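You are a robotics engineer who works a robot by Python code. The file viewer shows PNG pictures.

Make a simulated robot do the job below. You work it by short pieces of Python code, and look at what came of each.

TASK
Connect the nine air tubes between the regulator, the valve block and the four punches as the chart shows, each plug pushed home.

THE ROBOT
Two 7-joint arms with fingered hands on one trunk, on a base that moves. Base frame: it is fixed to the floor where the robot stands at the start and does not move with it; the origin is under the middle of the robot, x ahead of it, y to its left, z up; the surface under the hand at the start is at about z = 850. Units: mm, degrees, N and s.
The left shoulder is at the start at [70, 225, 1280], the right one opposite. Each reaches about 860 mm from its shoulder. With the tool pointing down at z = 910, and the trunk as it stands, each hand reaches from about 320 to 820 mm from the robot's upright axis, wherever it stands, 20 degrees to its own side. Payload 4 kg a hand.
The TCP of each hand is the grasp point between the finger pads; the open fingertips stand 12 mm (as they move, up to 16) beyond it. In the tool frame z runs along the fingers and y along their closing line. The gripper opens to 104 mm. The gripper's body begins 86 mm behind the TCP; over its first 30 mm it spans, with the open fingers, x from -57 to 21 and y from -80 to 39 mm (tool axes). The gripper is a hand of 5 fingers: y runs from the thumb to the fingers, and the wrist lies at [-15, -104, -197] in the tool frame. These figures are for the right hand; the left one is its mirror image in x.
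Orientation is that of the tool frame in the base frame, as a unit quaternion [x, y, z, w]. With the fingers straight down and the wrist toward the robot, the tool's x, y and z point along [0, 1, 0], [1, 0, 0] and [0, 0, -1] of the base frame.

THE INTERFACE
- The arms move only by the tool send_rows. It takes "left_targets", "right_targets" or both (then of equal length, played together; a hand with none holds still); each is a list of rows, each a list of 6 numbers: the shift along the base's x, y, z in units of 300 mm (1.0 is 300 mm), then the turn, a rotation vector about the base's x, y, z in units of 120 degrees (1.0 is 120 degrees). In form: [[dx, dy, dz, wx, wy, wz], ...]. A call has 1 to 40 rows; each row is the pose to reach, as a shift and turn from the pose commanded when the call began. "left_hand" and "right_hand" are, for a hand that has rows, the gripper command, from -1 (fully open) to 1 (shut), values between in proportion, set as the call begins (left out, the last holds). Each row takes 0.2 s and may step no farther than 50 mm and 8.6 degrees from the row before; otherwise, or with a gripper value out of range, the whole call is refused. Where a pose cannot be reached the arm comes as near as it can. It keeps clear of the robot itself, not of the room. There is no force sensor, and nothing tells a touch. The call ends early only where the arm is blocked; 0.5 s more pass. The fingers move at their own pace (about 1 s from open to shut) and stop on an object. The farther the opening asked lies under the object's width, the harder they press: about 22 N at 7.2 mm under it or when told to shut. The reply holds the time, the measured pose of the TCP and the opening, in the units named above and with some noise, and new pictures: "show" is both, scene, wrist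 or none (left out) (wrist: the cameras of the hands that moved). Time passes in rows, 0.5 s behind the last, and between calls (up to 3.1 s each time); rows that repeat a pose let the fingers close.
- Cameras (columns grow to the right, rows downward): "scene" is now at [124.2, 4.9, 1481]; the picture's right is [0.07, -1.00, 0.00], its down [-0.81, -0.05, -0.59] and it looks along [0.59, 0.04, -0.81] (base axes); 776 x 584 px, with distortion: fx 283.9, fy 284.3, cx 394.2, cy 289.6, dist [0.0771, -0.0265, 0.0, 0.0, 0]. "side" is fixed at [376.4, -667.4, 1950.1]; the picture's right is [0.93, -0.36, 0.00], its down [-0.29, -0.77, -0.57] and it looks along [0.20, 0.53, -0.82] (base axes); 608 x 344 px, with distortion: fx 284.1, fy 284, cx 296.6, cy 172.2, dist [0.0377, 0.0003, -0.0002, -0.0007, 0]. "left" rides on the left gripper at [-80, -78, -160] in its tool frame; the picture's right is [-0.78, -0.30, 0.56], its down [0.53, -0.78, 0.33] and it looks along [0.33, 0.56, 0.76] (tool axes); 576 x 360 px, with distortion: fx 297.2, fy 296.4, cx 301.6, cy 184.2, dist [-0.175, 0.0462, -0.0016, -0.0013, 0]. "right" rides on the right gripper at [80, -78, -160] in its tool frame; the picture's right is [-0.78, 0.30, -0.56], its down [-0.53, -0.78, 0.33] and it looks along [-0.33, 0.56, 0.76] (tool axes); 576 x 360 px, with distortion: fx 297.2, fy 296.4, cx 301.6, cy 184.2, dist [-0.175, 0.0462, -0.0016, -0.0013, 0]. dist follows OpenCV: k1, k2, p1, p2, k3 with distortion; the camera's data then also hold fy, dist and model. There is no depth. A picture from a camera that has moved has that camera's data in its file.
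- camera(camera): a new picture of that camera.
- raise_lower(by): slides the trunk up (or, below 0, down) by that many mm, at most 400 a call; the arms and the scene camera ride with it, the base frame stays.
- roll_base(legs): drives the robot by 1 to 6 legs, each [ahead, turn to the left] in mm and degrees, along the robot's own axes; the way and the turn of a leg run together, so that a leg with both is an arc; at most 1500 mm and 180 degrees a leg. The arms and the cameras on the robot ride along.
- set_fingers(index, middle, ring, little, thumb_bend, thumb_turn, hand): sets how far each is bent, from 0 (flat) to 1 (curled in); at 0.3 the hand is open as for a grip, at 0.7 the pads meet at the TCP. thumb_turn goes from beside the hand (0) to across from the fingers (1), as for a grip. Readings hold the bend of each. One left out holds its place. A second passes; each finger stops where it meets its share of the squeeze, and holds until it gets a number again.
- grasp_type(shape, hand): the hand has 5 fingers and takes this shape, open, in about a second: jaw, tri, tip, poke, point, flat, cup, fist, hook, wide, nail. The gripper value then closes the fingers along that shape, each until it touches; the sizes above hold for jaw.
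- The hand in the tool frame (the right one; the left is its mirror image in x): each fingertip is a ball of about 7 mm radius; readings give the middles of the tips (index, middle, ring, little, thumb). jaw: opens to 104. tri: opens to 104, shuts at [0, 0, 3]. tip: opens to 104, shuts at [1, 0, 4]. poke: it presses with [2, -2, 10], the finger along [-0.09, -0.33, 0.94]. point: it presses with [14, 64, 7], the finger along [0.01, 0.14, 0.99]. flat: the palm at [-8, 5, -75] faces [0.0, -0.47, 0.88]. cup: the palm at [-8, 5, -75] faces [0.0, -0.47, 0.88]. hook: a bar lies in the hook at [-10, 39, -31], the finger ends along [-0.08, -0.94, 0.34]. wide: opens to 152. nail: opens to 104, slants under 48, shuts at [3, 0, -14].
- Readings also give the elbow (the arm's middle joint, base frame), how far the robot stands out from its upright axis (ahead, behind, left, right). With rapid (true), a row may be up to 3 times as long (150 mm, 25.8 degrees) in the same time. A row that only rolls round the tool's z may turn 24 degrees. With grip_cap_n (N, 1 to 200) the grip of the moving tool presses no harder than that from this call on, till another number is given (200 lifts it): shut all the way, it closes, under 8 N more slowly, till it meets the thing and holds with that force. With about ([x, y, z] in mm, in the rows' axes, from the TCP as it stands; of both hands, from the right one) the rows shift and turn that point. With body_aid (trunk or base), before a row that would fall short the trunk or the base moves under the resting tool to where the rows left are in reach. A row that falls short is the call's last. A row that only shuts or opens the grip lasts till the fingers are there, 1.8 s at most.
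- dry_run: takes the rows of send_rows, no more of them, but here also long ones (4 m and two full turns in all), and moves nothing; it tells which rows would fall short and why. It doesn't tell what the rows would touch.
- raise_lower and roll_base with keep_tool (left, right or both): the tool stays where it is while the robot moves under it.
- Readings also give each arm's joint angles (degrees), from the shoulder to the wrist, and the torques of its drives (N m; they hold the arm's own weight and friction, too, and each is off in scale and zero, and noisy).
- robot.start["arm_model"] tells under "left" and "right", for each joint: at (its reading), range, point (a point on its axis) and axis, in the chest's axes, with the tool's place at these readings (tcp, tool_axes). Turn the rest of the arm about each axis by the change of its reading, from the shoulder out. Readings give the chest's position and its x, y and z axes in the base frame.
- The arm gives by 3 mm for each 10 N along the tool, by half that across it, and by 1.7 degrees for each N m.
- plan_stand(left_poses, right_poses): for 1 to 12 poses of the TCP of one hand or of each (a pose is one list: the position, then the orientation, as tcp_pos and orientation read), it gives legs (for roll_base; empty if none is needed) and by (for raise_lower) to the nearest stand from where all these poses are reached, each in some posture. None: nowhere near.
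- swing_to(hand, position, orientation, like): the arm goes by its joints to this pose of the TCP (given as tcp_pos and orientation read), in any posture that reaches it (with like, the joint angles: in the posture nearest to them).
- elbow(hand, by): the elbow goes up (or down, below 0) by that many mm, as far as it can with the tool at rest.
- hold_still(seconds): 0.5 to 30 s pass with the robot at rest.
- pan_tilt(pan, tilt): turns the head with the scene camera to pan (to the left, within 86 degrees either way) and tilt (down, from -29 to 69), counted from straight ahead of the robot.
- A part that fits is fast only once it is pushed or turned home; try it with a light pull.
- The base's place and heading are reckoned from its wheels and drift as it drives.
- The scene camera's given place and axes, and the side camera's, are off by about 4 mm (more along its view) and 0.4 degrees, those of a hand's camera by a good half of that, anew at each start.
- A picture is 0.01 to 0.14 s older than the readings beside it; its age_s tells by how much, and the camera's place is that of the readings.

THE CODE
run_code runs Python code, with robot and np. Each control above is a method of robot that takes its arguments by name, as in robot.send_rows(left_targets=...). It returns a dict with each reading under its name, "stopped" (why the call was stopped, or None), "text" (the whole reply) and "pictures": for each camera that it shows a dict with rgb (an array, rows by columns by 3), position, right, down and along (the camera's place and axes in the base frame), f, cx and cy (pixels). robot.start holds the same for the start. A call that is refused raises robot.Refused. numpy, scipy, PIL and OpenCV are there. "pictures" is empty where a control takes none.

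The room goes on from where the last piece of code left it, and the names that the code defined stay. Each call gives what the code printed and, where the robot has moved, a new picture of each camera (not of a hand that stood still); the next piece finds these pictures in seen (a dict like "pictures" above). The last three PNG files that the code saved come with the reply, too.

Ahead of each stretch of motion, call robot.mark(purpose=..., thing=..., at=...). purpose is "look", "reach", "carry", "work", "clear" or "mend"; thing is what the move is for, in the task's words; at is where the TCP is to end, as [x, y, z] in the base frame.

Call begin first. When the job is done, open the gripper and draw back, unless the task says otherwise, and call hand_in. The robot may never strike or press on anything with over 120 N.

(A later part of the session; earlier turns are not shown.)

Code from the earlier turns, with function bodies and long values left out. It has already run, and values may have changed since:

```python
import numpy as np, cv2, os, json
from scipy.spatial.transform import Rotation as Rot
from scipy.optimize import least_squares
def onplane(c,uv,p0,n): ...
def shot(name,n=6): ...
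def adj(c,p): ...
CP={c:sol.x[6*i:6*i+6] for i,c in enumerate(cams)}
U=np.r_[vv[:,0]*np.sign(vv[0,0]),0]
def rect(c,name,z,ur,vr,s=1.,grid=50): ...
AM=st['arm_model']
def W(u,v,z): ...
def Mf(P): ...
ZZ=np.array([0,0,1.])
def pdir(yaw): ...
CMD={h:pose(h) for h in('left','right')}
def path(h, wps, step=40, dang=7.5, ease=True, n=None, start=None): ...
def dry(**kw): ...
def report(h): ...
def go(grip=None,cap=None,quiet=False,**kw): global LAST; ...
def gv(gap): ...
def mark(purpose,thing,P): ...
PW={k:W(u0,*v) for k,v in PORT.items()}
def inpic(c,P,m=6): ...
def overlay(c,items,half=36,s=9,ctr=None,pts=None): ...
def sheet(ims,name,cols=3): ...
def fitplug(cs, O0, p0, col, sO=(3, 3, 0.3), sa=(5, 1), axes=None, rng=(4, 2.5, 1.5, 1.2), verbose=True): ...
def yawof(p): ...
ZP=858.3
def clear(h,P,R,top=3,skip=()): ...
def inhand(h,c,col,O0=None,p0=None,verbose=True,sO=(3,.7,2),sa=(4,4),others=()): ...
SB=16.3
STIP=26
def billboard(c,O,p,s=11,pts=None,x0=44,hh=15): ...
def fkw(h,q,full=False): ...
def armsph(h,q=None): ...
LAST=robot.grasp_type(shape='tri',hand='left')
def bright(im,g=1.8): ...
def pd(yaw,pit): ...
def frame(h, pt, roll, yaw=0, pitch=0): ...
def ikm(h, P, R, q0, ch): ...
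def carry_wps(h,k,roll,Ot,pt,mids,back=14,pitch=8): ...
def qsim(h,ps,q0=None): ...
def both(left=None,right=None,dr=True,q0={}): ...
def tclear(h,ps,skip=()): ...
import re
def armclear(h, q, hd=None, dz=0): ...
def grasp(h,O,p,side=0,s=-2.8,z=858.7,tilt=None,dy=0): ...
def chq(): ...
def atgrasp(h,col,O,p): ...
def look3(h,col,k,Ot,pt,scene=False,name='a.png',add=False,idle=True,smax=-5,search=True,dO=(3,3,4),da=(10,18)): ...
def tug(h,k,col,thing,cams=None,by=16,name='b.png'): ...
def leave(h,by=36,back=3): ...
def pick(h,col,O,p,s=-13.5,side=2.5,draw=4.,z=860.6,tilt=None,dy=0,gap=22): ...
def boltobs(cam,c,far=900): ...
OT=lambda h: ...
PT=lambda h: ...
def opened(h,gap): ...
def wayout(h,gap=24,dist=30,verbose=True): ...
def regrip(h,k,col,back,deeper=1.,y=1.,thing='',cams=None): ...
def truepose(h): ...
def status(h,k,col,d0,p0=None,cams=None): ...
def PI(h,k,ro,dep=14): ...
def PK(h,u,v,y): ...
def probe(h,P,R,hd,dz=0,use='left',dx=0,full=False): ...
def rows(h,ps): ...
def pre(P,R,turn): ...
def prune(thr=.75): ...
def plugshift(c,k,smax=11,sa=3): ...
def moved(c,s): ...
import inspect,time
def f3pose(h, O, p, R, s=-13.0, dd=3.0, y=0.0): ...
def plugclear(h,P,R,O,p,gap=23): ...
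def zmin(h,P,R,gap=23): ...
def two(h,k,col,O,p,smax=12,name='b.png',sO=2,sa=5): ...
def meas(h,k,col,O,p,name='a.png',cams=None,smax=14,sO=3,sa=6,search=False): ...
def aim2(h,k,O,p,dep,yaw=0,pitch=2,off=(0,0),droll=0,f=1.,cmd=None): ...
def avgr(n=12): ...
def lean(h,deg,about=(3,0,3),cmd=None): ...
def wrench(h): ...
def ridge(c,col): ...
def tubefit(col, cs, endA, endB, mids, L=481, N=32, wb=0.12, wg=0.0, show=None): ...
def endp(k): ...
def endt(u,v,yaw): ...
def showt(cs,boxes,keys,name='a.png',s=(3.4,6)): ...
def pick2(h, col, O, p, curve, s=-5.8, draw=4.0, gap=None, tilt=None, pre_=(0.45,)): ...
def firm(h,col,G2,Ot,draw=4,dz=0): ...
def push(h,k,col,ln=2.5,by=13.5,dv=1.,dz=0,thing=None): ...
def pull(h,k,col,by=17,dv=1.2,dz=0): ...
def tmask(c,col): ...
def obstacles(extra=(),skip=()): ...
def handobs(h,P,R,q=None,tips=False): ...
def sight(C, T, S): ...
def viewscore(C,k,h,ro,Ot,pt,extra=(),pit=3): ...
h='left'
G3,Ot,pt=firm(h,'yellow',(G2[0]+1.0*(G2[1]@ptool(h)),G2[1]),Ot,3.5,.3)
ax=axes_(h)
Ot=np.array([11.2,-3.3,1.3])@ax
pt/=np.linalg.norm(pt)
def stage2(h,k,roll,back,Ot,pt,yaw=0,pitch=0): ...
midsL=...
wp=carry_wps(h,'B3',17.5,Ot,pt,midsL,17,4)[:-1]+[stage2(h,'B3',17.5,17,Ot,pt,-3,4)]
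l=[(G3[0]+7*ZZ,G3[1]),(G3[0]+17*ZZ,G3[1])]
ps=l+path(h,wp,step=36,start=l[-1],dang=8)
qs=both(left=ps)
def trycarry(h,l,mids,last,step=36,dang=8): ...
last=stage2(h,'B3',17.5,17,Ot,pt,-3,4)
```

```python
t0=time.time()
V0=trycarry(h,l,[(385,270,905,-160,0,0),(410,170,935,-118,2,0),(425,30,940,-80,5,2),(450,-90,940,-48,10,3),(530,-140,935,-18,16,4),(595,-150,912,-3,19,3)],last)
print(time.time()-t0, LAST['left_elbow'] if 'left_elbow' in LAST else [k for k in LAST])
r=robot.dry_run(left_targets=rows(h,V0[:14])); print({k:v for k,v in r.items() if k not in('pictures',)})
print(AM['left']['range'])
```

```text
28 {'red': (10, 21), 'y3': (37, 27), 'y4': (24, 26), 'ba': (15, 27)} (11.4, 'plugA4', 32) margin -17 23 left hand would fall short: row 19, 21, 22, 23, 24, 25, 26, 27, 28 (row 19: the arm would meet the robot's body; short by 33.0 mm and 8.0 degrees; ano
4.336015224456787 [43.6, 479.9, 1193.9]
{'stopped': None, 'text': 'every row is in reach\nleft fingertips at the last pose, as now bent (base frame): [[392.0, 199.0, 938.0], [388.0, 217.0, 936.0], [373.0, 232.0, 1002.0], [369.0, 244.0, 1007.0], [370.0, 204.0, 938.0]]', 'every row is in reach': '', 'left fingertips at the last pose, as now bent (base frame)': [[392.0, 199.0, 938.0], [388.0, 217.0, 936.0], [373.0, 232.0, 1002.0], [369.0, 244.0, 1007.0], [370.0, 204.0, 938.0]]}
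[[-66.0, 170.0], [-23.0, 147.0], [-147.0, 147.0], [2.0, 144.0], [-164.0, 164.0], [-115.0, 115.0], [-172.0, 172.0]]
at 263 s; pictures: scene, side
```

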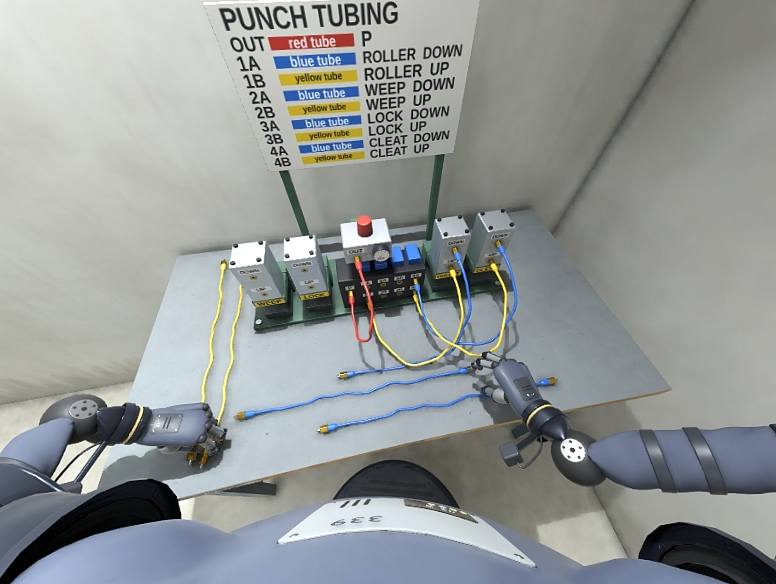

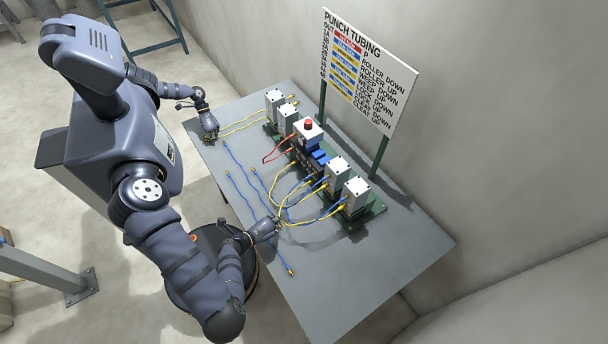

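```python
rs=np.random.RandomState(1); found=[]; t0=time.time(); n=0
while time.time()-t0<170 and len(found)<4:
    u1=rs.uniform(400,520); u2=rs.uniform(430,540); u3=rs.uniform(420,470); u4=rs.uniform(440,480); z=rs.uniform(910,990)
    y1=rs.uniform(-175,-130); y2=rs.uniform(-140,-70); y3=rs.uniform(-90,-35); y4=rs.uniform(-55,-15); r2=rs.uniform(-10,35); r3=rs.uniform(0,35); r4=rs.uniform(5,25); pi=rs.uniform(0,25)
    mids=[(u1,285,905+(z-905)*.3,y1,r2*.3,0),(u2,180,z,y2,r2,pi*.5),(u3,35,z,y3,r3,pi),(u4,-100,min(z,960),y4,r4,pi),(525,-150,932,y4*.4,15,5+pi*.4),(592,-149,910,-5,17.5,5)]
    wp=carry_wps(h,'B3',0,Ot,pt,mids,0,0)[:-1]+[last]; ps=l+path(h,wp,step=38,start=l[-1],dang=8)
    if len(ps)>36 or min(v[0] for v in tclear(h,ps).values())<10 or min(clear(h,*q)[0][0] for q in ps)<10: continue
    t=dry(left=ps+[stage2(h,'B3',17.5,-22,Ot,pt,-3,6)]); n+=1; m=re.search(r'\(row (\d+): ([^;]*); short by ([\d.]+)',t)
    print(np.round([u1,u2,u3,u4,z,y1,y2,y3,y4,r2,r3,r4,pi]).astype(int).tolist(),len(ps),'ok' if t.startswith('every') else (m.group(1),m.group(2)[-18:],m.group(3)))
    if t.startswith('every'): found.append((mids,ps))
```

```text
[450, 509, 420, 452, 922, -171, -127, -71, -39, 14, 15, 19, 5] 29 ok
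[505, 433, 454, 457, 955, -169, -126, -46, -16, 4, 24, 23, 22] 32 ('27', "t the robot's body", '21.0')
[490, 539, 457, 451, 973, -170, -109, -40, -43, 3, 5, 5, 17] 33 ('27', "t the robot's body", '5.0')
[425, 459, 445, 442, 956, -168, -99, -52, -51, 9, 24, 13, 1] 32 ('21', "t the robot's body", '20.0')
[514, 479, 449, 456, 929, -134, -100, -90, -30, 5, 18, 23, 9] 32 ('26', "t the robot's body", '8.0')
[509, 499, 421, 477, 965, -130, -128, -82, -18, 21, 2, 20, 19] 34 ('29', "t the robot's body", '29.0')
[511, 508, 426, 441, 912, -174, -123, -43, -33, 15, 29, 7, 7] 33 ('27', "t the robot's body", '34.0')
[470, 537, 448, 441, 974, -165, -84, -69, -20, 24, 19, 8, 1] 34 ('25', 's at the shoulder)', '7.0')
[415, 435, 425, 449, 967, -150, -139, -86, -16, 16, 7, 10, 19] 33 ('25', "t the robot's body", '15.0')
[512, 432, 432, 465, 986, -132, -101, -40, -29, 8, 17, 17, 14] 32 ('15', 's at the shoulder)', '25.0')
[440, 444, 460, 454, 985, -149, -78, -44, -19, 11, 19, 21, 7] 31 ('16', 's at the shoulder)', '18.0')
[450, 505, 466, 440, 988, -158, -72, -57, -22, 16, 22, 11, 15] 33 ('25', "t the robot's body", '12.0')
[490, 524, 458, 468, 979, -160, -93, -65, -40, 8, 14, 11, 16] 30 ('24', "t the robot's body", '5.0')
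[452, 537, 454, 448, 944, -160, -84, -42, -19, 20, 9, 10, 21] 32 ('26', "t the robot's body", '15.0')
[463, 518, 449, 469, 952, -140, -100, -64, -41, -7, 13, 7, 25] 30 ('24', "t the robot's body", '21.0')
[431, 442, 430, 460, 968, -166, -123, -43, -38, 18, 8, 7, 13] 32 ('25', "t the robot's body", '9.0')
[457, 447, 451, 462, 962, -168, -87, -78, -34, 25, 1, 11, 22] 32 ('27', "t the robot's body", '14.0')
[501, 489, 463, 478, 976, -137, -133, -54, -27, 17, 28, 6, 19] 34 ('28', "t the robot's body", '12.0')
[488, 459, 433, 465, 938, -139, -109, -47, -15, 4, 5, 23, 14] 31 ('24', "t the robot's body", '13.0')
[517, 500, 470, 462, 952, -169, -115, -89, -49, 24, 1, 12, 22] 31 ('27', "t the robot's body", '24.0')
[483, 506, 429, 458, 957, -130, -126, -76, -45, 24, 16, 6, 13] 32 ('26', "t the robot's body", '23.0')
[425, 518, 435, 441, 957, -137, -113, -49, -35, 14, 34, 21, 1] 32 ('27', 's at the shoulder)', '31.0')
[485, 481, 467, 449, 931, -171, -110, -84, -30, 26, 24, 20, 9] 31 ('26', 's at the shoulder)', '23.0')
[502, 477, 461, 465, 921, -171, -139, -86, -37, -5, 1, 20, 10] 30 ('22', "t the robot's body", '21.0')
[488, 530, 440, 450, 924, -170, -83, -82, -44, 27, 11, 25, 7] 34 ok
[464, 465, 466, 455, 945, -152, -74, -88, -26, 30, 1, 15, 8] 36 ('29', "t the robot's body", '13.0')
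[503, 491, 455, 458, 960, -162, -139, -58, -43, 13, 32, 14, 6] 31 ok
[422, 507, 432, 463, 938, -172, -124, -53, -35, 13, 6, 16, 25] 31 ('27', "t the robot's body", '15.0')
[498, 495, 469, 476, 958, -174, -133, -86, -37, 7, 34, 8, 24] 32 ('27', "t the robot's body", '6.0')
[492, 521, 452, 467, 948, -174, -115, -63, -26, 11, 16, 8, 0] 31 ('24', 's at the shoulder)', '17.0')
[491, 465, 469, 449, 937, -151, -87, -64, -50, 4, 18, 18, 19] 31 ('27', "t the robot's body", '24.0')
[416, 433, 446, 472, 911, -145, -92, -65, -18, 19, 0, 15, 21] 32 ('25', "t the robot's body", '22.0')
[500, 501, 454, 463, 932, -150, -93, -71, -21, -1, 26, 11, 19] 33 ('28', "t the robot's body", '34.0')
[451, 519, 438, 449, 971, -161, -89, -49, -46, 0, 7, 8, 9] 32 ('25', "t the robot's body", '31.0')
[403, 442, 454, 472, 916, -165, -125, -40, -27, 15, 11, 22, 11] 32 ('27', "t the robot's body", '19.0')
[511, 508, 444, 445, 988, -168, -126, -66, -39, -3, 26, 9, 16] 31 ('25', "t the robot's body", '9.0')
[491, 453, 450, 470, 961, -148, -119, -50, -17, 9, 27, 6, 21] 32 ('26', "t the robot's body", '23.0')
[423, 473, 435, 443, 982, -158, -103, -63, -50, -1, 3, 15, 7] 30 ('15', 's at the shoulder)', '11.0')
[443, 442, 459, 444, 989, -167, -100, -88, -24, -1, 18, 20, 4] 33 ('13', 's at the shoulder)', '4.0')
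[466, 454, 458, 469, 924, -136, -139, -43, -33, 8, 27, 19, 25] 34 ('30', "t the robot's body", '12.0')
[484, 430, 459, 476, 929, -170, -125, -73, -20, 14, 10, 8, 7] 31 ('24', "t the robot's body", '18.0')
[474, 466, 443, 458, 976, -156, -116, -53, -46, 11, 11, 18, 22] 32 ('27', "t the robot's body", '18.0')
[454, 516, 443, 466, 921, -156, -76, -57, -24, 13, 17, 22, 2] 32 ('24', "t the robot's body", '3.0')
[469, 534, 446, 448, 978, -164, -91, -60, -17, 18, 29, 5, 25] 34 ('27', "t the robot's body", '4.0')
[409, 465, 467, 440, 976, -136, -109, -76, -23, 12, 5, 24, 22] 31 ('25', "t the robot's body", '19.0')
[459, 524, 441, 467, 942, -152, -127, -37, -43, -5, 5, 5, 18] 33 ('27', "t the robot's body", '6.0')
[484, 460, 460, 452, 954, -153, -80, -41, -48, 16, 31, 14, 23] 33 ok
at 263 s; pictures: scene, side
```

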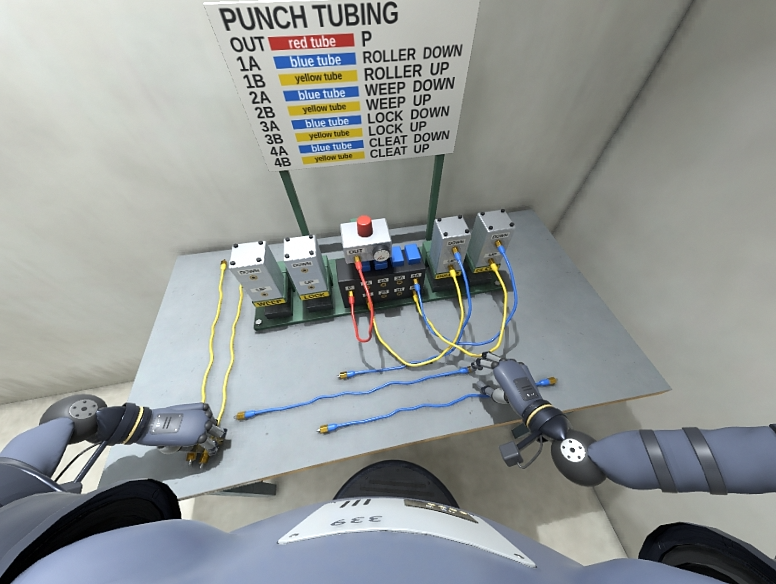

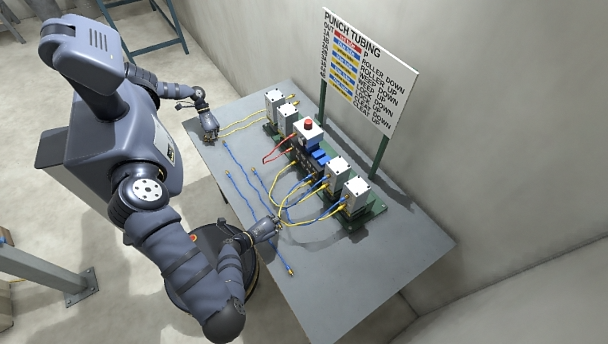

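```python
wp=carry_wps(h,'B3',0,Ot,pt,[(395,280,905,-166,0,0),(435,195,920,-128,3,0),(445,80,930,-90,8,2)],0,0)[:-1]; ps=l+path(h,wp,step=36,start=l[-1],dang=8)
t=dry(left=ps); print(len(ps),t[:120],tclear(h,ps))
if t.startswith('every'):
    mark('carry','yellow tube: 3B to LOCK UP',last[0]); go(left=ps); print(LAST['left_fingertips'],Mf(LAST['left_elbow']))
    c1=shot(h,5); inhand(h,c1,'yellow',Ot,pt,sO=(3,3,.7),sa=(8,3))
    P,R=CMD[h]; q=np.array(LAST['left_joint angles'],float)
    for q3 in(-20,-40,-60,-80,-100):
        q0=q.copy(); q0[2]=q3; lo,hi=np.array(AM[h]['range']).T
        def f(x): pp,rr=fkw(h,np.r_[x[:2],q3,x[2:]]); return np.r_[pp-P,Rot.from_matrix(rr@R.T).as_rotvec()*300]
        s=least_squares(f,np.delete(q,2)); q=np.r_[s.x[:2],q3,s.x[2:]]; print(q.round(),round(s.cost,2),Mf(armsph(h,q)[-5,:3]).round(),Mf(armsph(h,q)[-4,:3]).round())
```

```text
16 every row is in reach
left fingertips at the last pose, as now bent (base frame): [[424.0, 181.0, 928.0], [417.0, 199.0, {'red': (110, 15), 'y3': (183, 15), 'bb': (107, 15), 'y4': (295, 15), 'ba': (291, 15)}
left: uvz [446.2   89.34 932.2 ] err [-0.12 -2.25  0.8 ] rot [-0.11 -0.14 -0.11] gap 0.0 q [-25, 6, -11, 136, -15, -86, 38] chest z 1358.3
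[[-8.0, 2.8, 3.6], [10.6, 0.9, 1.5], [25.1, -3.4, -66.7], [37.1, -5.1, -71.0], [0.5, -1.7, -0.7]] [ 104.    241.58 1052.5 ]
plug [442.94  79.35 929.29] yaw -90.5 pitch 2.2 x [-1.02 -0.03 -0.02 -0.5  -0.08  0.  ] sd [0.68 0.78 0.7  7.7  2.99] n [2] cost 0.1
left in hand (p,y,d): joint [10.18 -3.33  1.28] dir deg [-11.7   -3.44] | index [8.33 2.8  2.74] middle [-10.39   0.9    2.6 ] thumb [-0.57 -1.7  -0.64]
[-21.  21. -20. 136. -11. -89.  54.] 0.0 [ 346.  123. 1133.] [ 195.  220. 1269.]
[ -6.  42. -40. 136.  -1. -92.  80.] 0.0 [ 356.  131. 1137.] [ 227.  244. 1283.]
[ 11.  52. -60. 136.   5. -92.  96.] 0.0 [ 363.  133. 1141.] [ 248.  250. 1295.]
[ 29.  56. -80. 136.   9. -90. 108.] 0.0 [ 369.  133. 1145.] [ 263.  249. 1306.]
[  47.   56. -100.  136.   12.  -89.  118.] 0.0 [ 373.  131. 1148.] [ 276.  246. 1316.]
at 267 s; pictures: scene, left, side
```

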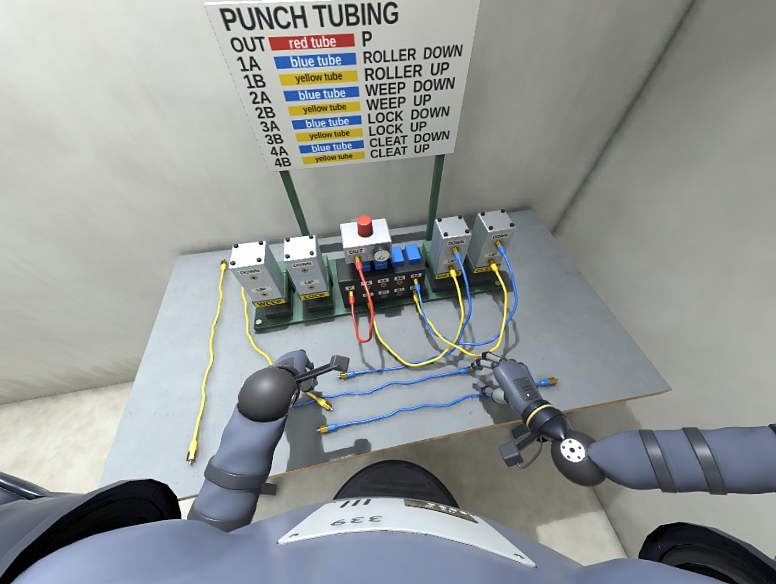

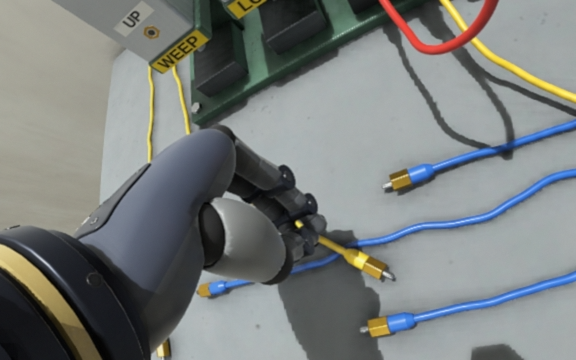

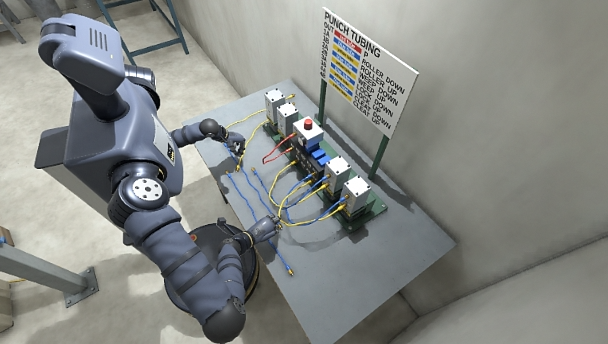

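```python
cl=adj(shot('left',6),CP['left']); cS=adj(shot('scene',10),CP['scene']); cD=adj(shot('side',8),CP['side'])
X=onplane(cl,np.array([[363.,261.],[388,275]]),ZZ*ZP,ZZ) if False else None
def ground(c,uv,z=ZP): return onplane(c,np.array(uv,float).reshape(-1,2),ZZ*z,ZZ)
A,B=ground(cl,[[363,262],[390,276]]); print(Mf(A),Mf(B),yawof((B-A)/np.linalg.norm(B-A)))
O,p=fitplug([cl,cS],A,(B-A)/np.linalg.norm(B-A),'yellow',sO=(4,4,1),sa=(8,4),rng=(5,3,1.5,1.2))
sheet([bright(rect(cl,None,ZP-3,(350,520),(0,200),4,20),1.2),bright(rect(cS,None,ZP-3,(350,520),(0,200),4,20),1.2)],'a.png',2)
sheet([billboard(c,O,p,s=8,x0=36,hh=25) for c in(cl,cS)],'b.png',2)
```

```text
[423.66  78.36 858.3 ] [406.76  59.55 858.3 ] -131.9329095336494
plug [421.76  76.96 857.67] yaw -129.0 pitch -1.4 x [ 2.32 -0.48 -0.63  2.91 -1.39 -0.37  0.32] sd [0.2  0.12 0.73 0.64 1.6 ] n [29, 35] cost 47.1
at 267 s; pictures: a.png, b.png
```

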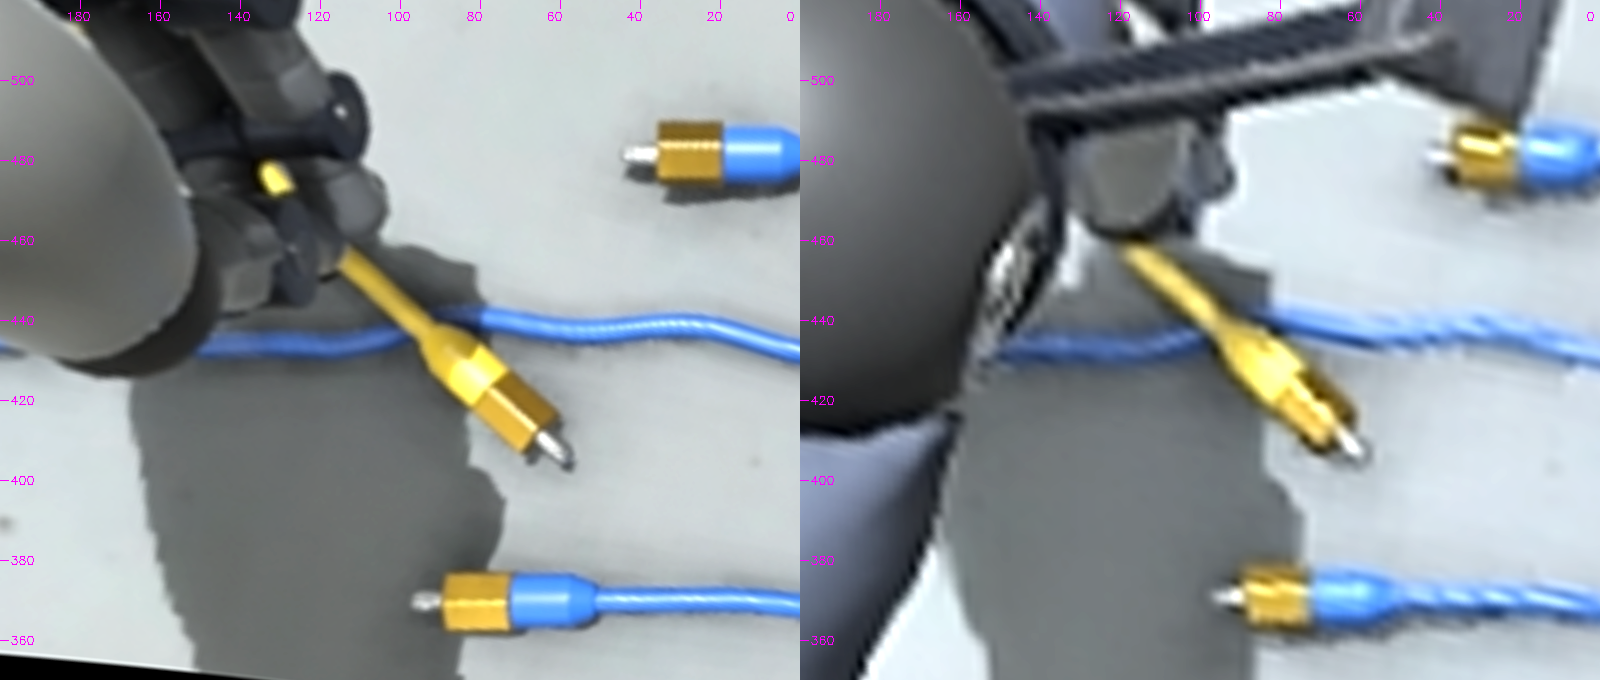

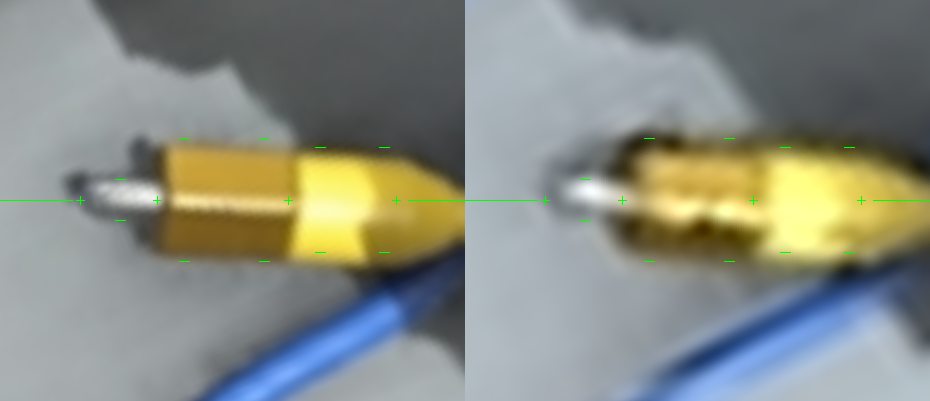

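```python
Oy,py=O.copy(),pdir(yawof(p)); Oy[2]=ZP
G=grasp(h,Oy,py,side=-1.5,s=-3.5,z=860.3); H=(G[0]+30*ZZ,G[1])
mark('mend','yellow tube: 3B to LOCK UP',H[0]); LAST=robot.elbow(hand='left',by=140); print(LAST['stopped'],report(h),Mf(LAST['left_elbow']))
ph=path(h,[H],dang=7)
Ot=np.array([6.5,-1,3.8])@ax; pt=np.array([1,-.1,-.03])@ax; pt/=np.linalg.norm(pt); last=stage2(h,'B3',18,17,Ot,pt,0,3)
Gs=grasp(h,Oy,py,side=-19,s=-3.5,z=861); l=[(Gs[0]+7*ZZ,Gs[1]),(Gs[0]+17*ZZ,Gs[1])]
for mids in([(425,50,912,-105,3,2),(440,-70,930,-60,9,3),(515,-145,930,-22,15,5),(592,-150,910,-3,18,4)],[(435,45,912,-100,6,2),(445,-85,930,-50,14,3),(520,-148,930,-20,17,5),(592,-150,910,-3,18,4)]):
    wp=carry_wps(h,'B3',0,Ot,pt,mids,0,0)[:-1]+[last]; ps=l+path(h,wp,step=36,start=l[-1],dang=8)
    print(len(ps),{k:v for k,v in tclear(h,ps).items() if v[0]<40},min(clear(h,*q)[0] for q in ps),dry(left=ph+[G,Gs]+ps+[stage2(h,'B3',18,-22,Ot,pt,0,6)])[:200].split('\n')[0])
```

```text
None left: uvz [446.04  89.07 931.8 ] err [-0.29 -2.52  0.4 ] rot [-0.1  -0.15 -0.05] gap 0.0 q [30, 56, -82, 136, 9, -90, 108] chest z 1358.1 [ 379.21  406.61 1190.  ]
21 {'red': (14, 13), 'y4': (22, 20), 'ba': (14, 18)} (8.3, 'plugA4', 32) every row is in reach
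21 {'red': (13, 13), 'y4': (22, 20), 'ba': (14, 18)} (8.3, 'plugA4', 32) every row is in reach
at 269 s; pictures: scene, side
```

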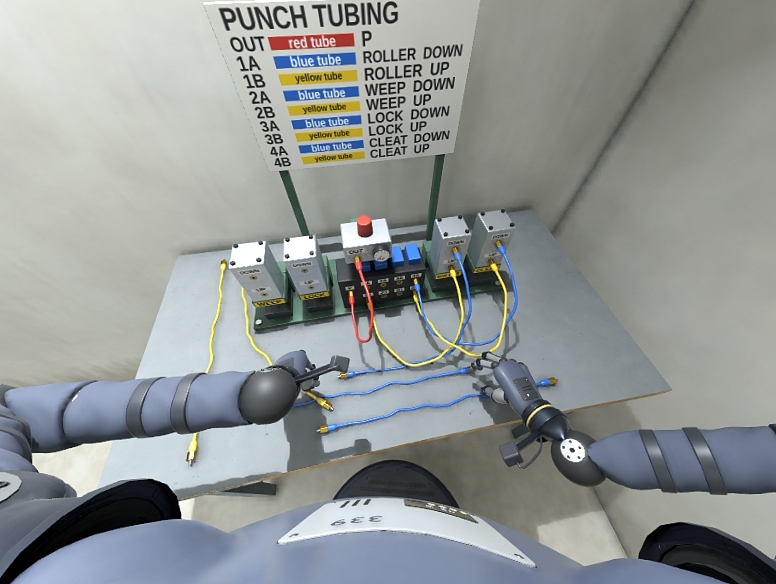

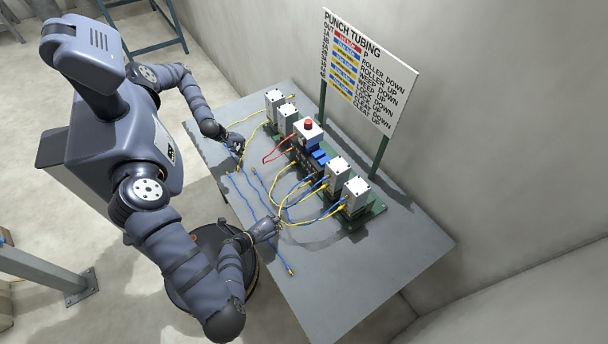

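```python
go(left=ph,grip=gv(19.5)); O,p=atgrasp(h,'yellow',Oy,py); print(LAST['left_fingertips'])
cl=adj(shot('left',5),CP['left']); rect(cl,'b.png',854.5,(380,470),(30,130),8,10)
```

```text
left: uvz [421.62  79.94 889.4 ] err [-1.57 -1.28 -0.9 ] rot [ 0.15 -0.05  0.11] gap 19.8 q [32, 67, -95, 129, -10, -43, 81] chest z 1360.6
plug [424.71  75.3  858.31] yaw -131.2 in hand [ 2.31  5.92 30.56] [-2.16  0.04] tips z [np.float64(885.3), np.float64(883.8), np.float64(885.6)]
[[-9.3, 16.9, 4.7], [9.0, 16.3, 4.3], [24.3, -6.9, -55.2], [36.3, -8.0, -62.0], [-0.5, -17.8, 3.0]]
at 271 s; pictures: scene, left, side, a.png, b.png
```

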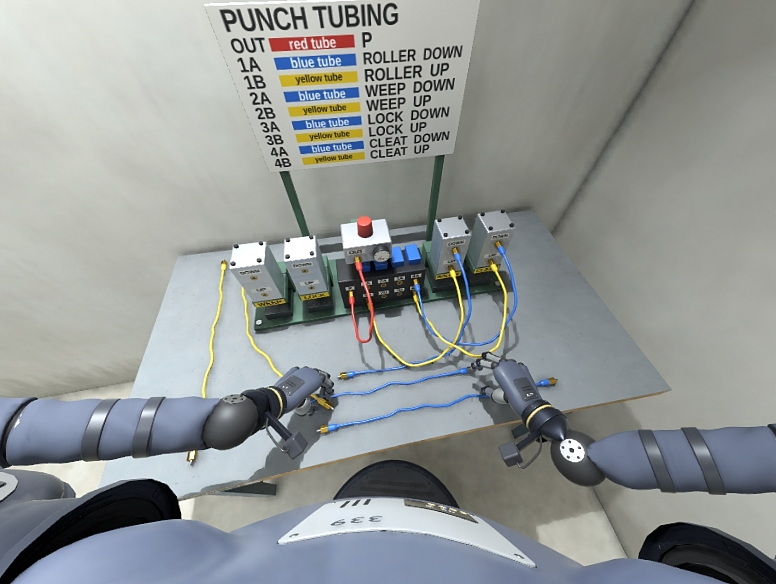

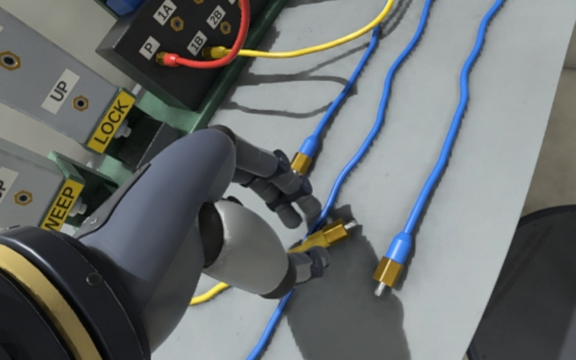

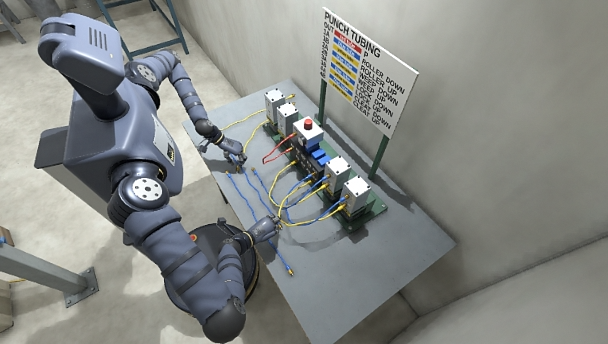

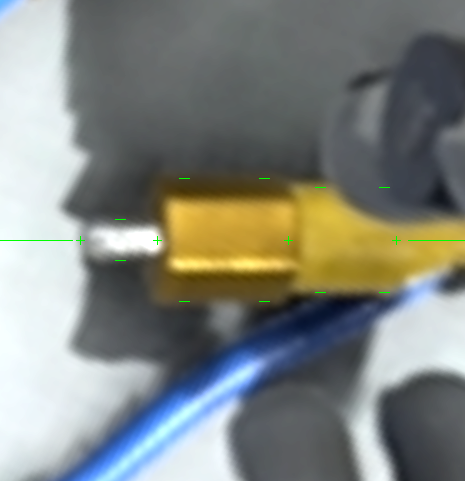

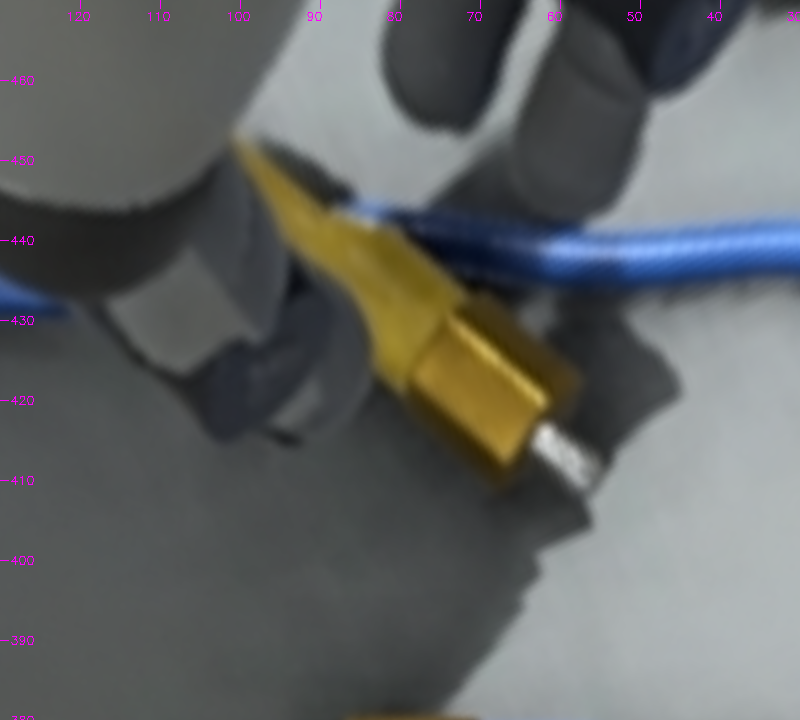

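```python
O=O+W(-.7,0,0); mark('mend','yellow tube: 3B to LOCK UP',grasp(h,O,p,side=-21,s=-4.3,z=861)[0])
G2,Ot,pt=pick2(h,'yellow',O,p,[(-1,871.5),(-7,869.7),(-12.5,868),(-16.5,865.3),(-18.5,861)],s=-4.3,draw=3.5)
```

```text
left: uvz [413.68  90.15 863.4 ] err [ 0.35 -1.15  2.4 ] rot [ 0.08 -0.15 -0.1 ] gap 20.2 q [28, 67, -95, 124, -16, -38, 83] chest z 1360.7
left: uvz [408.39  93.5  863.  ] err [-2.31 -0.1   2.06] rot [ 0.19 -0.12 -0.16] gap 12.1 q [27, 67, -95, 124, -17, -38, 83] chest z 1360.6
[0.65, 0.67, 0.97, 0.98, 0.66, 1.0] [[-8.2, 13.1, 4.3], [9.0, 11.1, 2.5], [24.1, -6.9, -58.4], [35.4, -8.1, -64.8], [-0.2, -10.6, 1.6]]
plug [409.39  91.97 858.27] yaw -132.8 pitch -0.7 x [-1.61  2.25  0.07 -1.61  0.57 -0.01] sd [0.22 0.25 0.5  0.78 0.97] n [25] cost 17.6
left in hand (p,y,d): joint [1.69 2.25 3.57] dir deg [-1.61  0.57] | index [ 8.6  13.1   3.42] middle [-8.69 11.1   3.43] thumb [  0.37 -10.6    1.57]
at 274 s; pictures: scene, left, side, a.png
```

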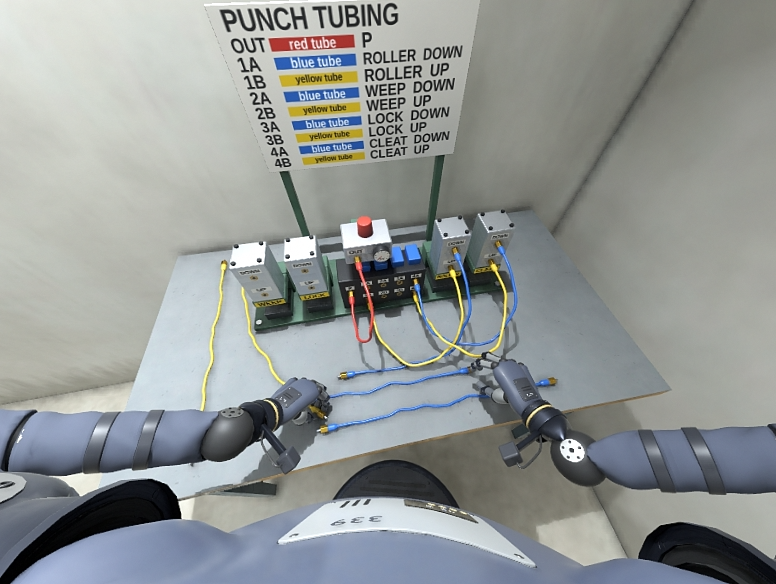

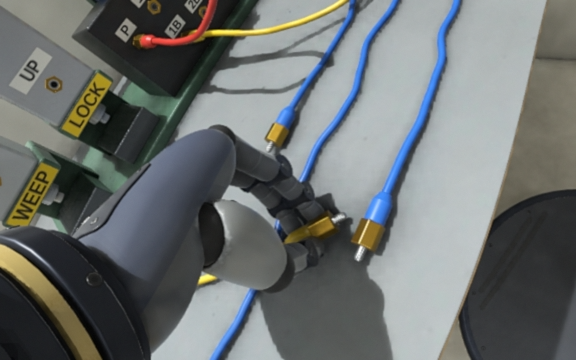

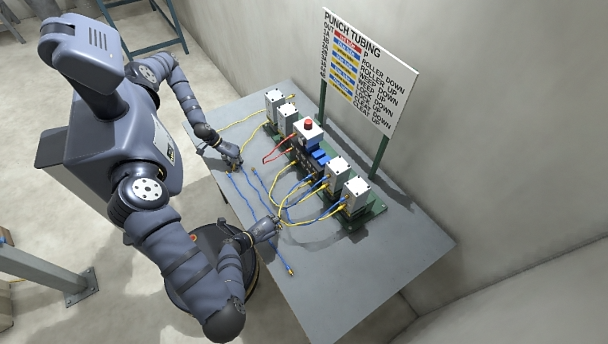

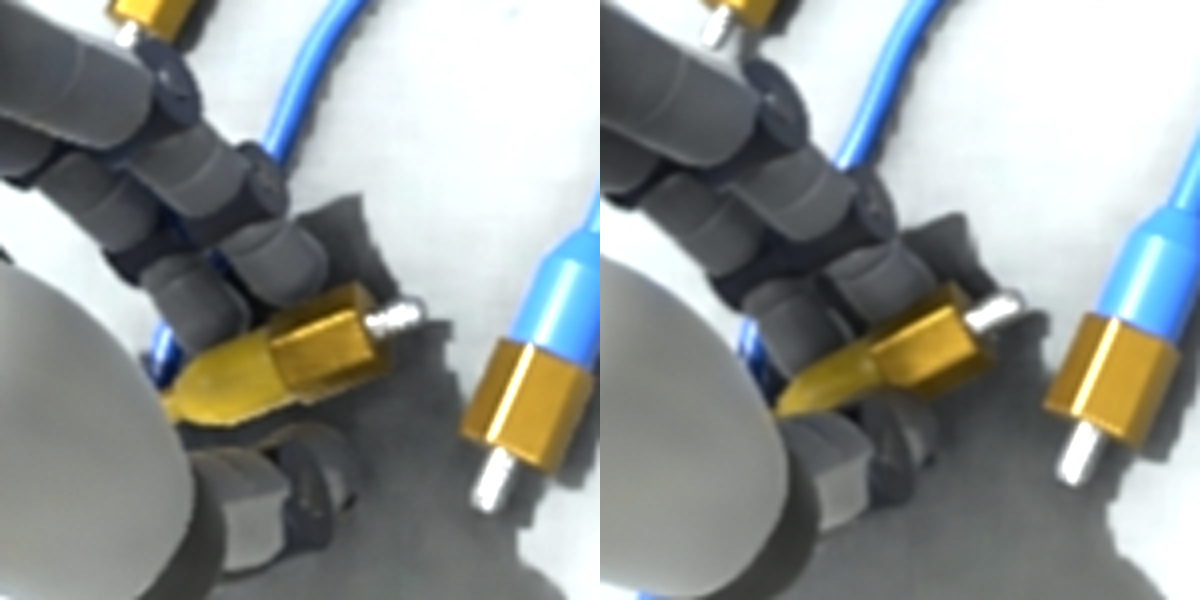

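```python
Ot=np.array([2.3,1.5,3.])@ax; pt=np.array([1,-.04,-.02])@ax; pt/=np.linalg.norm(pt)
for pi in(3,6,9): print(pi,clear(h,*stage2(h,'B3',18.5,-12.5,Ot,pt,0,pi),top=4))
last=stage2(h,'B3',18.5,17,Ot,pt,0,3.5); l=[(G2[0]+7*ZZ,G2[1]),(G2[0]+17*ZZ,G2[1])]
wp=carry_wps(h,'B3',0,Ot,pt,[(418,50,908,-105,3,2),(432,-75,928,-60,9,3),(512,-150,930,-22,15,5),(592,-151,910,-3,18,4)],0,0)[:-1]+[last]; ps=l+path(h,wp,step=34,start=l[-1],dang=8)
t=dry(left=ps+[stage2(h,'B3',18.5,-22,Ot,pt,0,7)]); print(len(ps),{k:v for k,v in tclear(h,ps).items() if v[0]<40},[clear(h,*q,top=1)[0][:2] for q in ps[-5:]],t[:200].split('\n')[0]); qs=both(left=ps,dr=False)
```

```text
3 [(0.7, 'block', 33), (4.9, 'plugA4', 32), (12.3, 'plugB4', 30), (14.9, 'gauge', 10)]
6 [(1.4, 'block', 24), (4.7, 'plugA4', 32), (12.3, 'plugB4', 30), (20.0, 'gauge', 10)]
9 [(1.1, 'block', 24), (4.4, 'plugA4', 32), (12.3, 'plugB4', 30), (20.6, 'plate', 25)]
21 {'red': (24, 12), 'y4': (19, 20), 'ba': (10, 18)} [(98.0, 'gauge'), (64.3, 'gauge'), (37.0, 'gauge'), (13.9, 'plugA4'), (6.2, 'plugA4')] every row is in reach
left 21 margin 0 end q [  45   -4  -58   58   22 -103  157] clear (6.2, 'plugA4', 32)
arms apart 112 at 15
at 274 s; pictures: scene, side
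```

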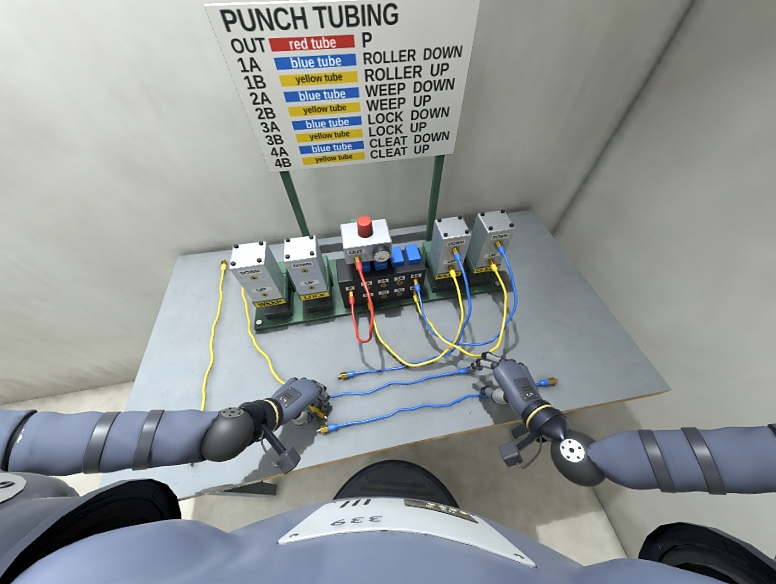

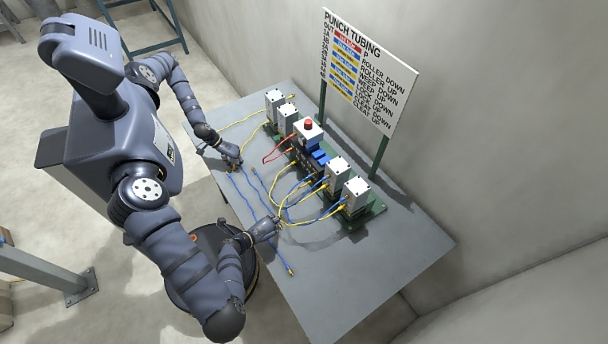

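```python
last=stage2(h,'B3',20.3,17,Ot,pt,0,4)
wp=carry_wps(h,'B3',0,Ot,pt,[(418,50,912,-105,3,2),(432,-75,934,-60,9,3),(512,-148,932,-22,16,5),(592,-149,910,-3,20,5)],0,0)[:-1]+[last]; ps=l+path(h,wp,step=34,start=l[-1],dang=8)
t=dry(left=ps+[stage2(h,'B3',20.3,-22,Ot,pt,0,7)]); print(t[:100].split('\n')[0],{k:v for k,v in tclear(h,ps).items() if v[0]<40},[clear(h,*q,top=1)[0][:2] for q in ps[-4:]])
if t.startswith('every'):
    mark('carry','yellow tube: 3B to LOCK UP',last[0]); go(left=ps); print(LAST['left_fingertips'])
    Ot,pt,O,p=look3(h,'yellow','B3',Ot,pt,scene=False); r0=LAST
    O2,p2=meas(h,'B3','yellow',O,p,name='b.png',smax=25)
```

```text
every row is in reach {'red': (23, 12), 'y4': (20, 20), 'ba': (13, 18)} [(58.8, 'gauge'), (30.1, 'gauge'), (16.3, 'reg'), (8.3, 'plugA4')]
left: uvz [ 624.55 -150.64  899.7 ] err [0.88 0.8  0.66] rot [ 0.17  0.36 -0.3 ] gap 10.1 q [48, 0, -65, 61, 31, -101, 162] chest z 1360.1
[[-8.6, 12.2, 4.5], [8.8, 11.1, 3.1], [25.4, -4.0, -66.3], [37.2, -6.0, -70.3], [1.4, -10.8, 1.8]]
tip-port [-15.8   -0.31  -0.28] yaw -1.1 pitch 8.0 | in hand [3.47 1.63 2.78] [-4.64 -4.93] | shifts [1.3, 0.2, 0.0] bolts 0 [0. 0. 0.] ports [0, 4]
tip-port [-15.73  -0.24  -2.16] miss [-0.1 -1.2] yaw 0.6 pitch 3.6 
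 in hand [3.35 0.94 2.9 ] [-11.64   1.35   3.25] true-cmd [-0.09 -0.26 -1.07] (0, 0) F [0. 0. 0.] [[9.0, 12.2, 3.6], [-8.4, 11.1, 4.0], [-1.2, -10.8, 1.9]]
at 279 s; pictures: scene, left, side, a.png, b.png
```

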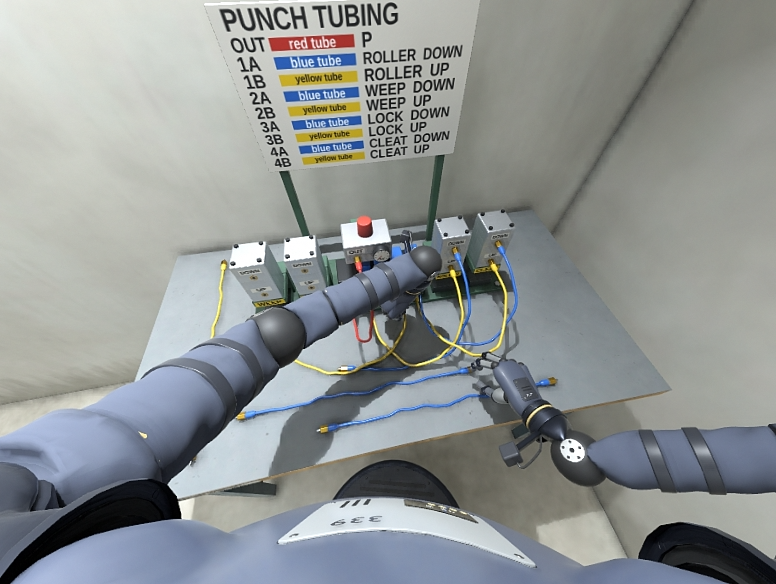

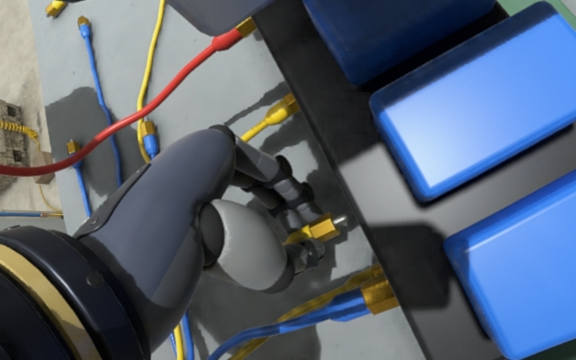

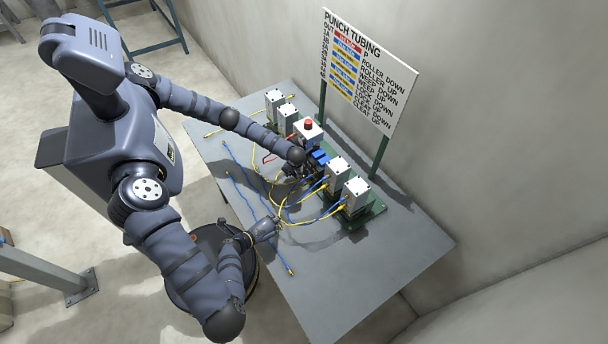

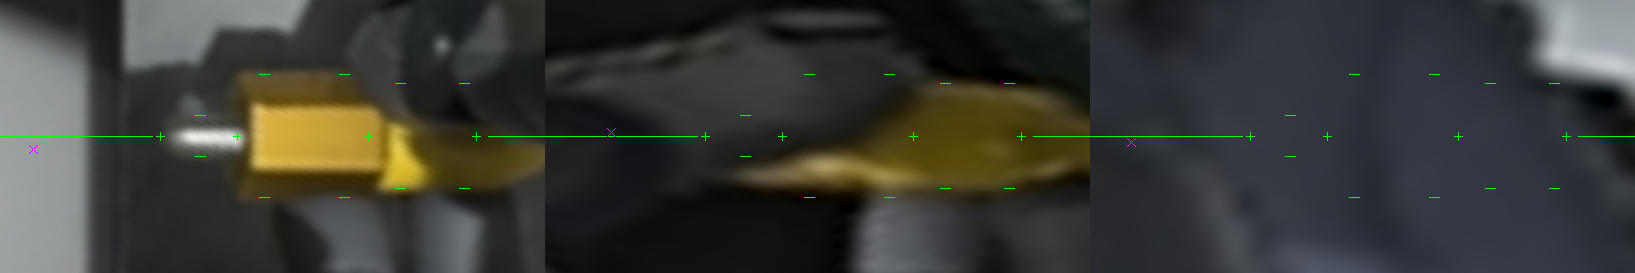

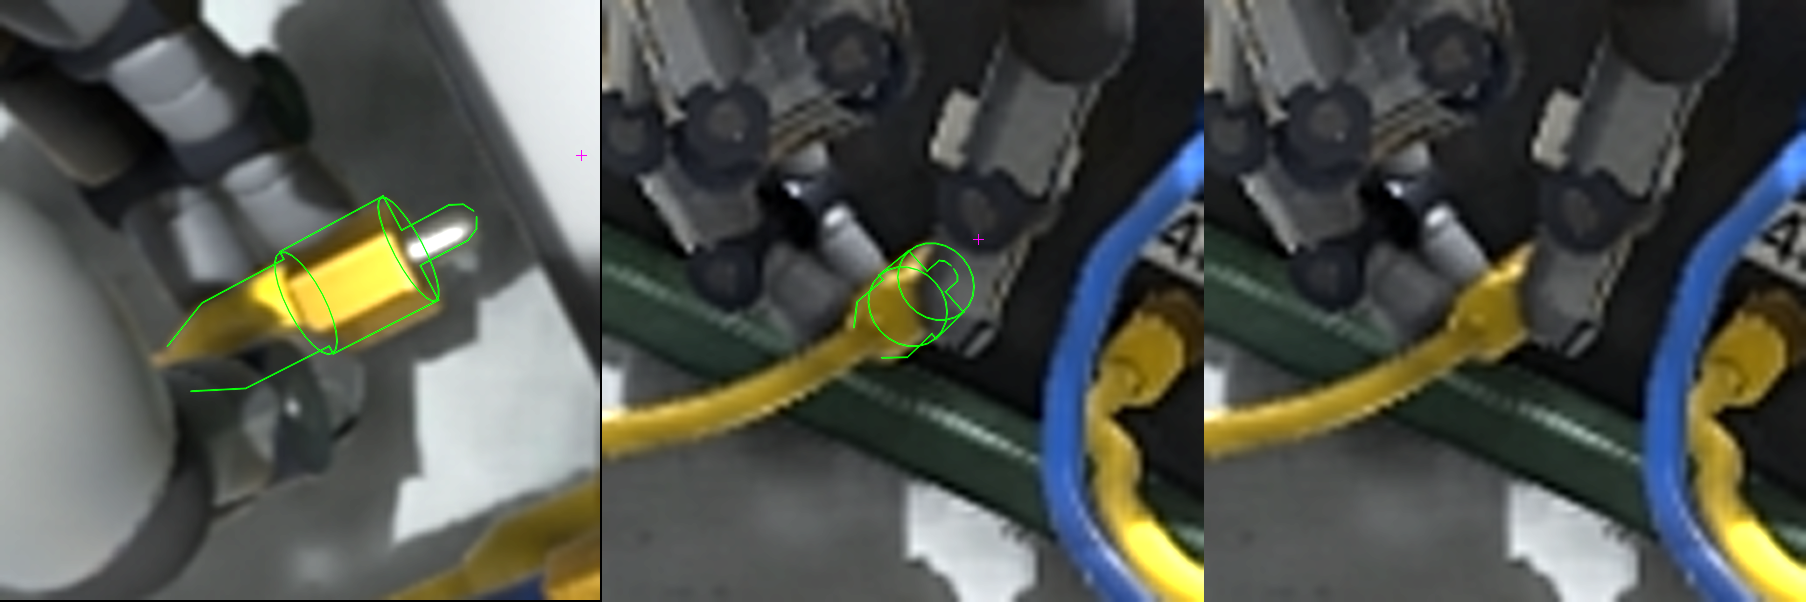

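```python
cRr=shot('right',12); cR=adj(cRr,CP['right']); cLr=shot('left',8); cL=adj(cLr,CP['left'])
its=[(PW[k]-SB*U,U) for k in('B1','B4','A4','P','RU','RD')]
im1=bright(overlay(cR,its+[(O,p)],half=70,s=7,ctr=PW['B3']+W(-20,0,20),pts=[PW['B3']]),1.5); im2=bright(overlay(cL,its[:4]+[(O,p)],half=122,s=4,ctr=PW['B3']+W(-30,10,10),pts=[PW['B3']]),1.4)
sheet([im1,im2],'a.png',2)
for k in('B1','B4','A4','P','RU','RD','CU','CD'): print(k,[Mf(plugshift(c,k)[0]).round(1) if inpic(c,PW[k]-20*U) else None for c in(cR,cL)])
```

```text
B1 [array([-0.5,  0.8, -0.2]), array([-0.4,  0.1,  0.2])]
B4 [array([-0.4,  1.5, -0.1]), array([-0.6,  0.7,  0. ])]
A4 [array([-0.4,  3.1,  0.2]), array([-0.1, -0.4,  0.3])]
P [array([-1. ,  1.8,  0.5]), array([-0.1,  0.1,  0.2])]
RU [array([0. , 0.3, 0.1]), None]
RD [array([ 0.1,  0.4, -2.9]), None]
CU [array([0.2, 0.6, 0.2]), None]
CD [array([0.3, 0.6, 2.1]), None]
at 279 s; pictures: a.png
```

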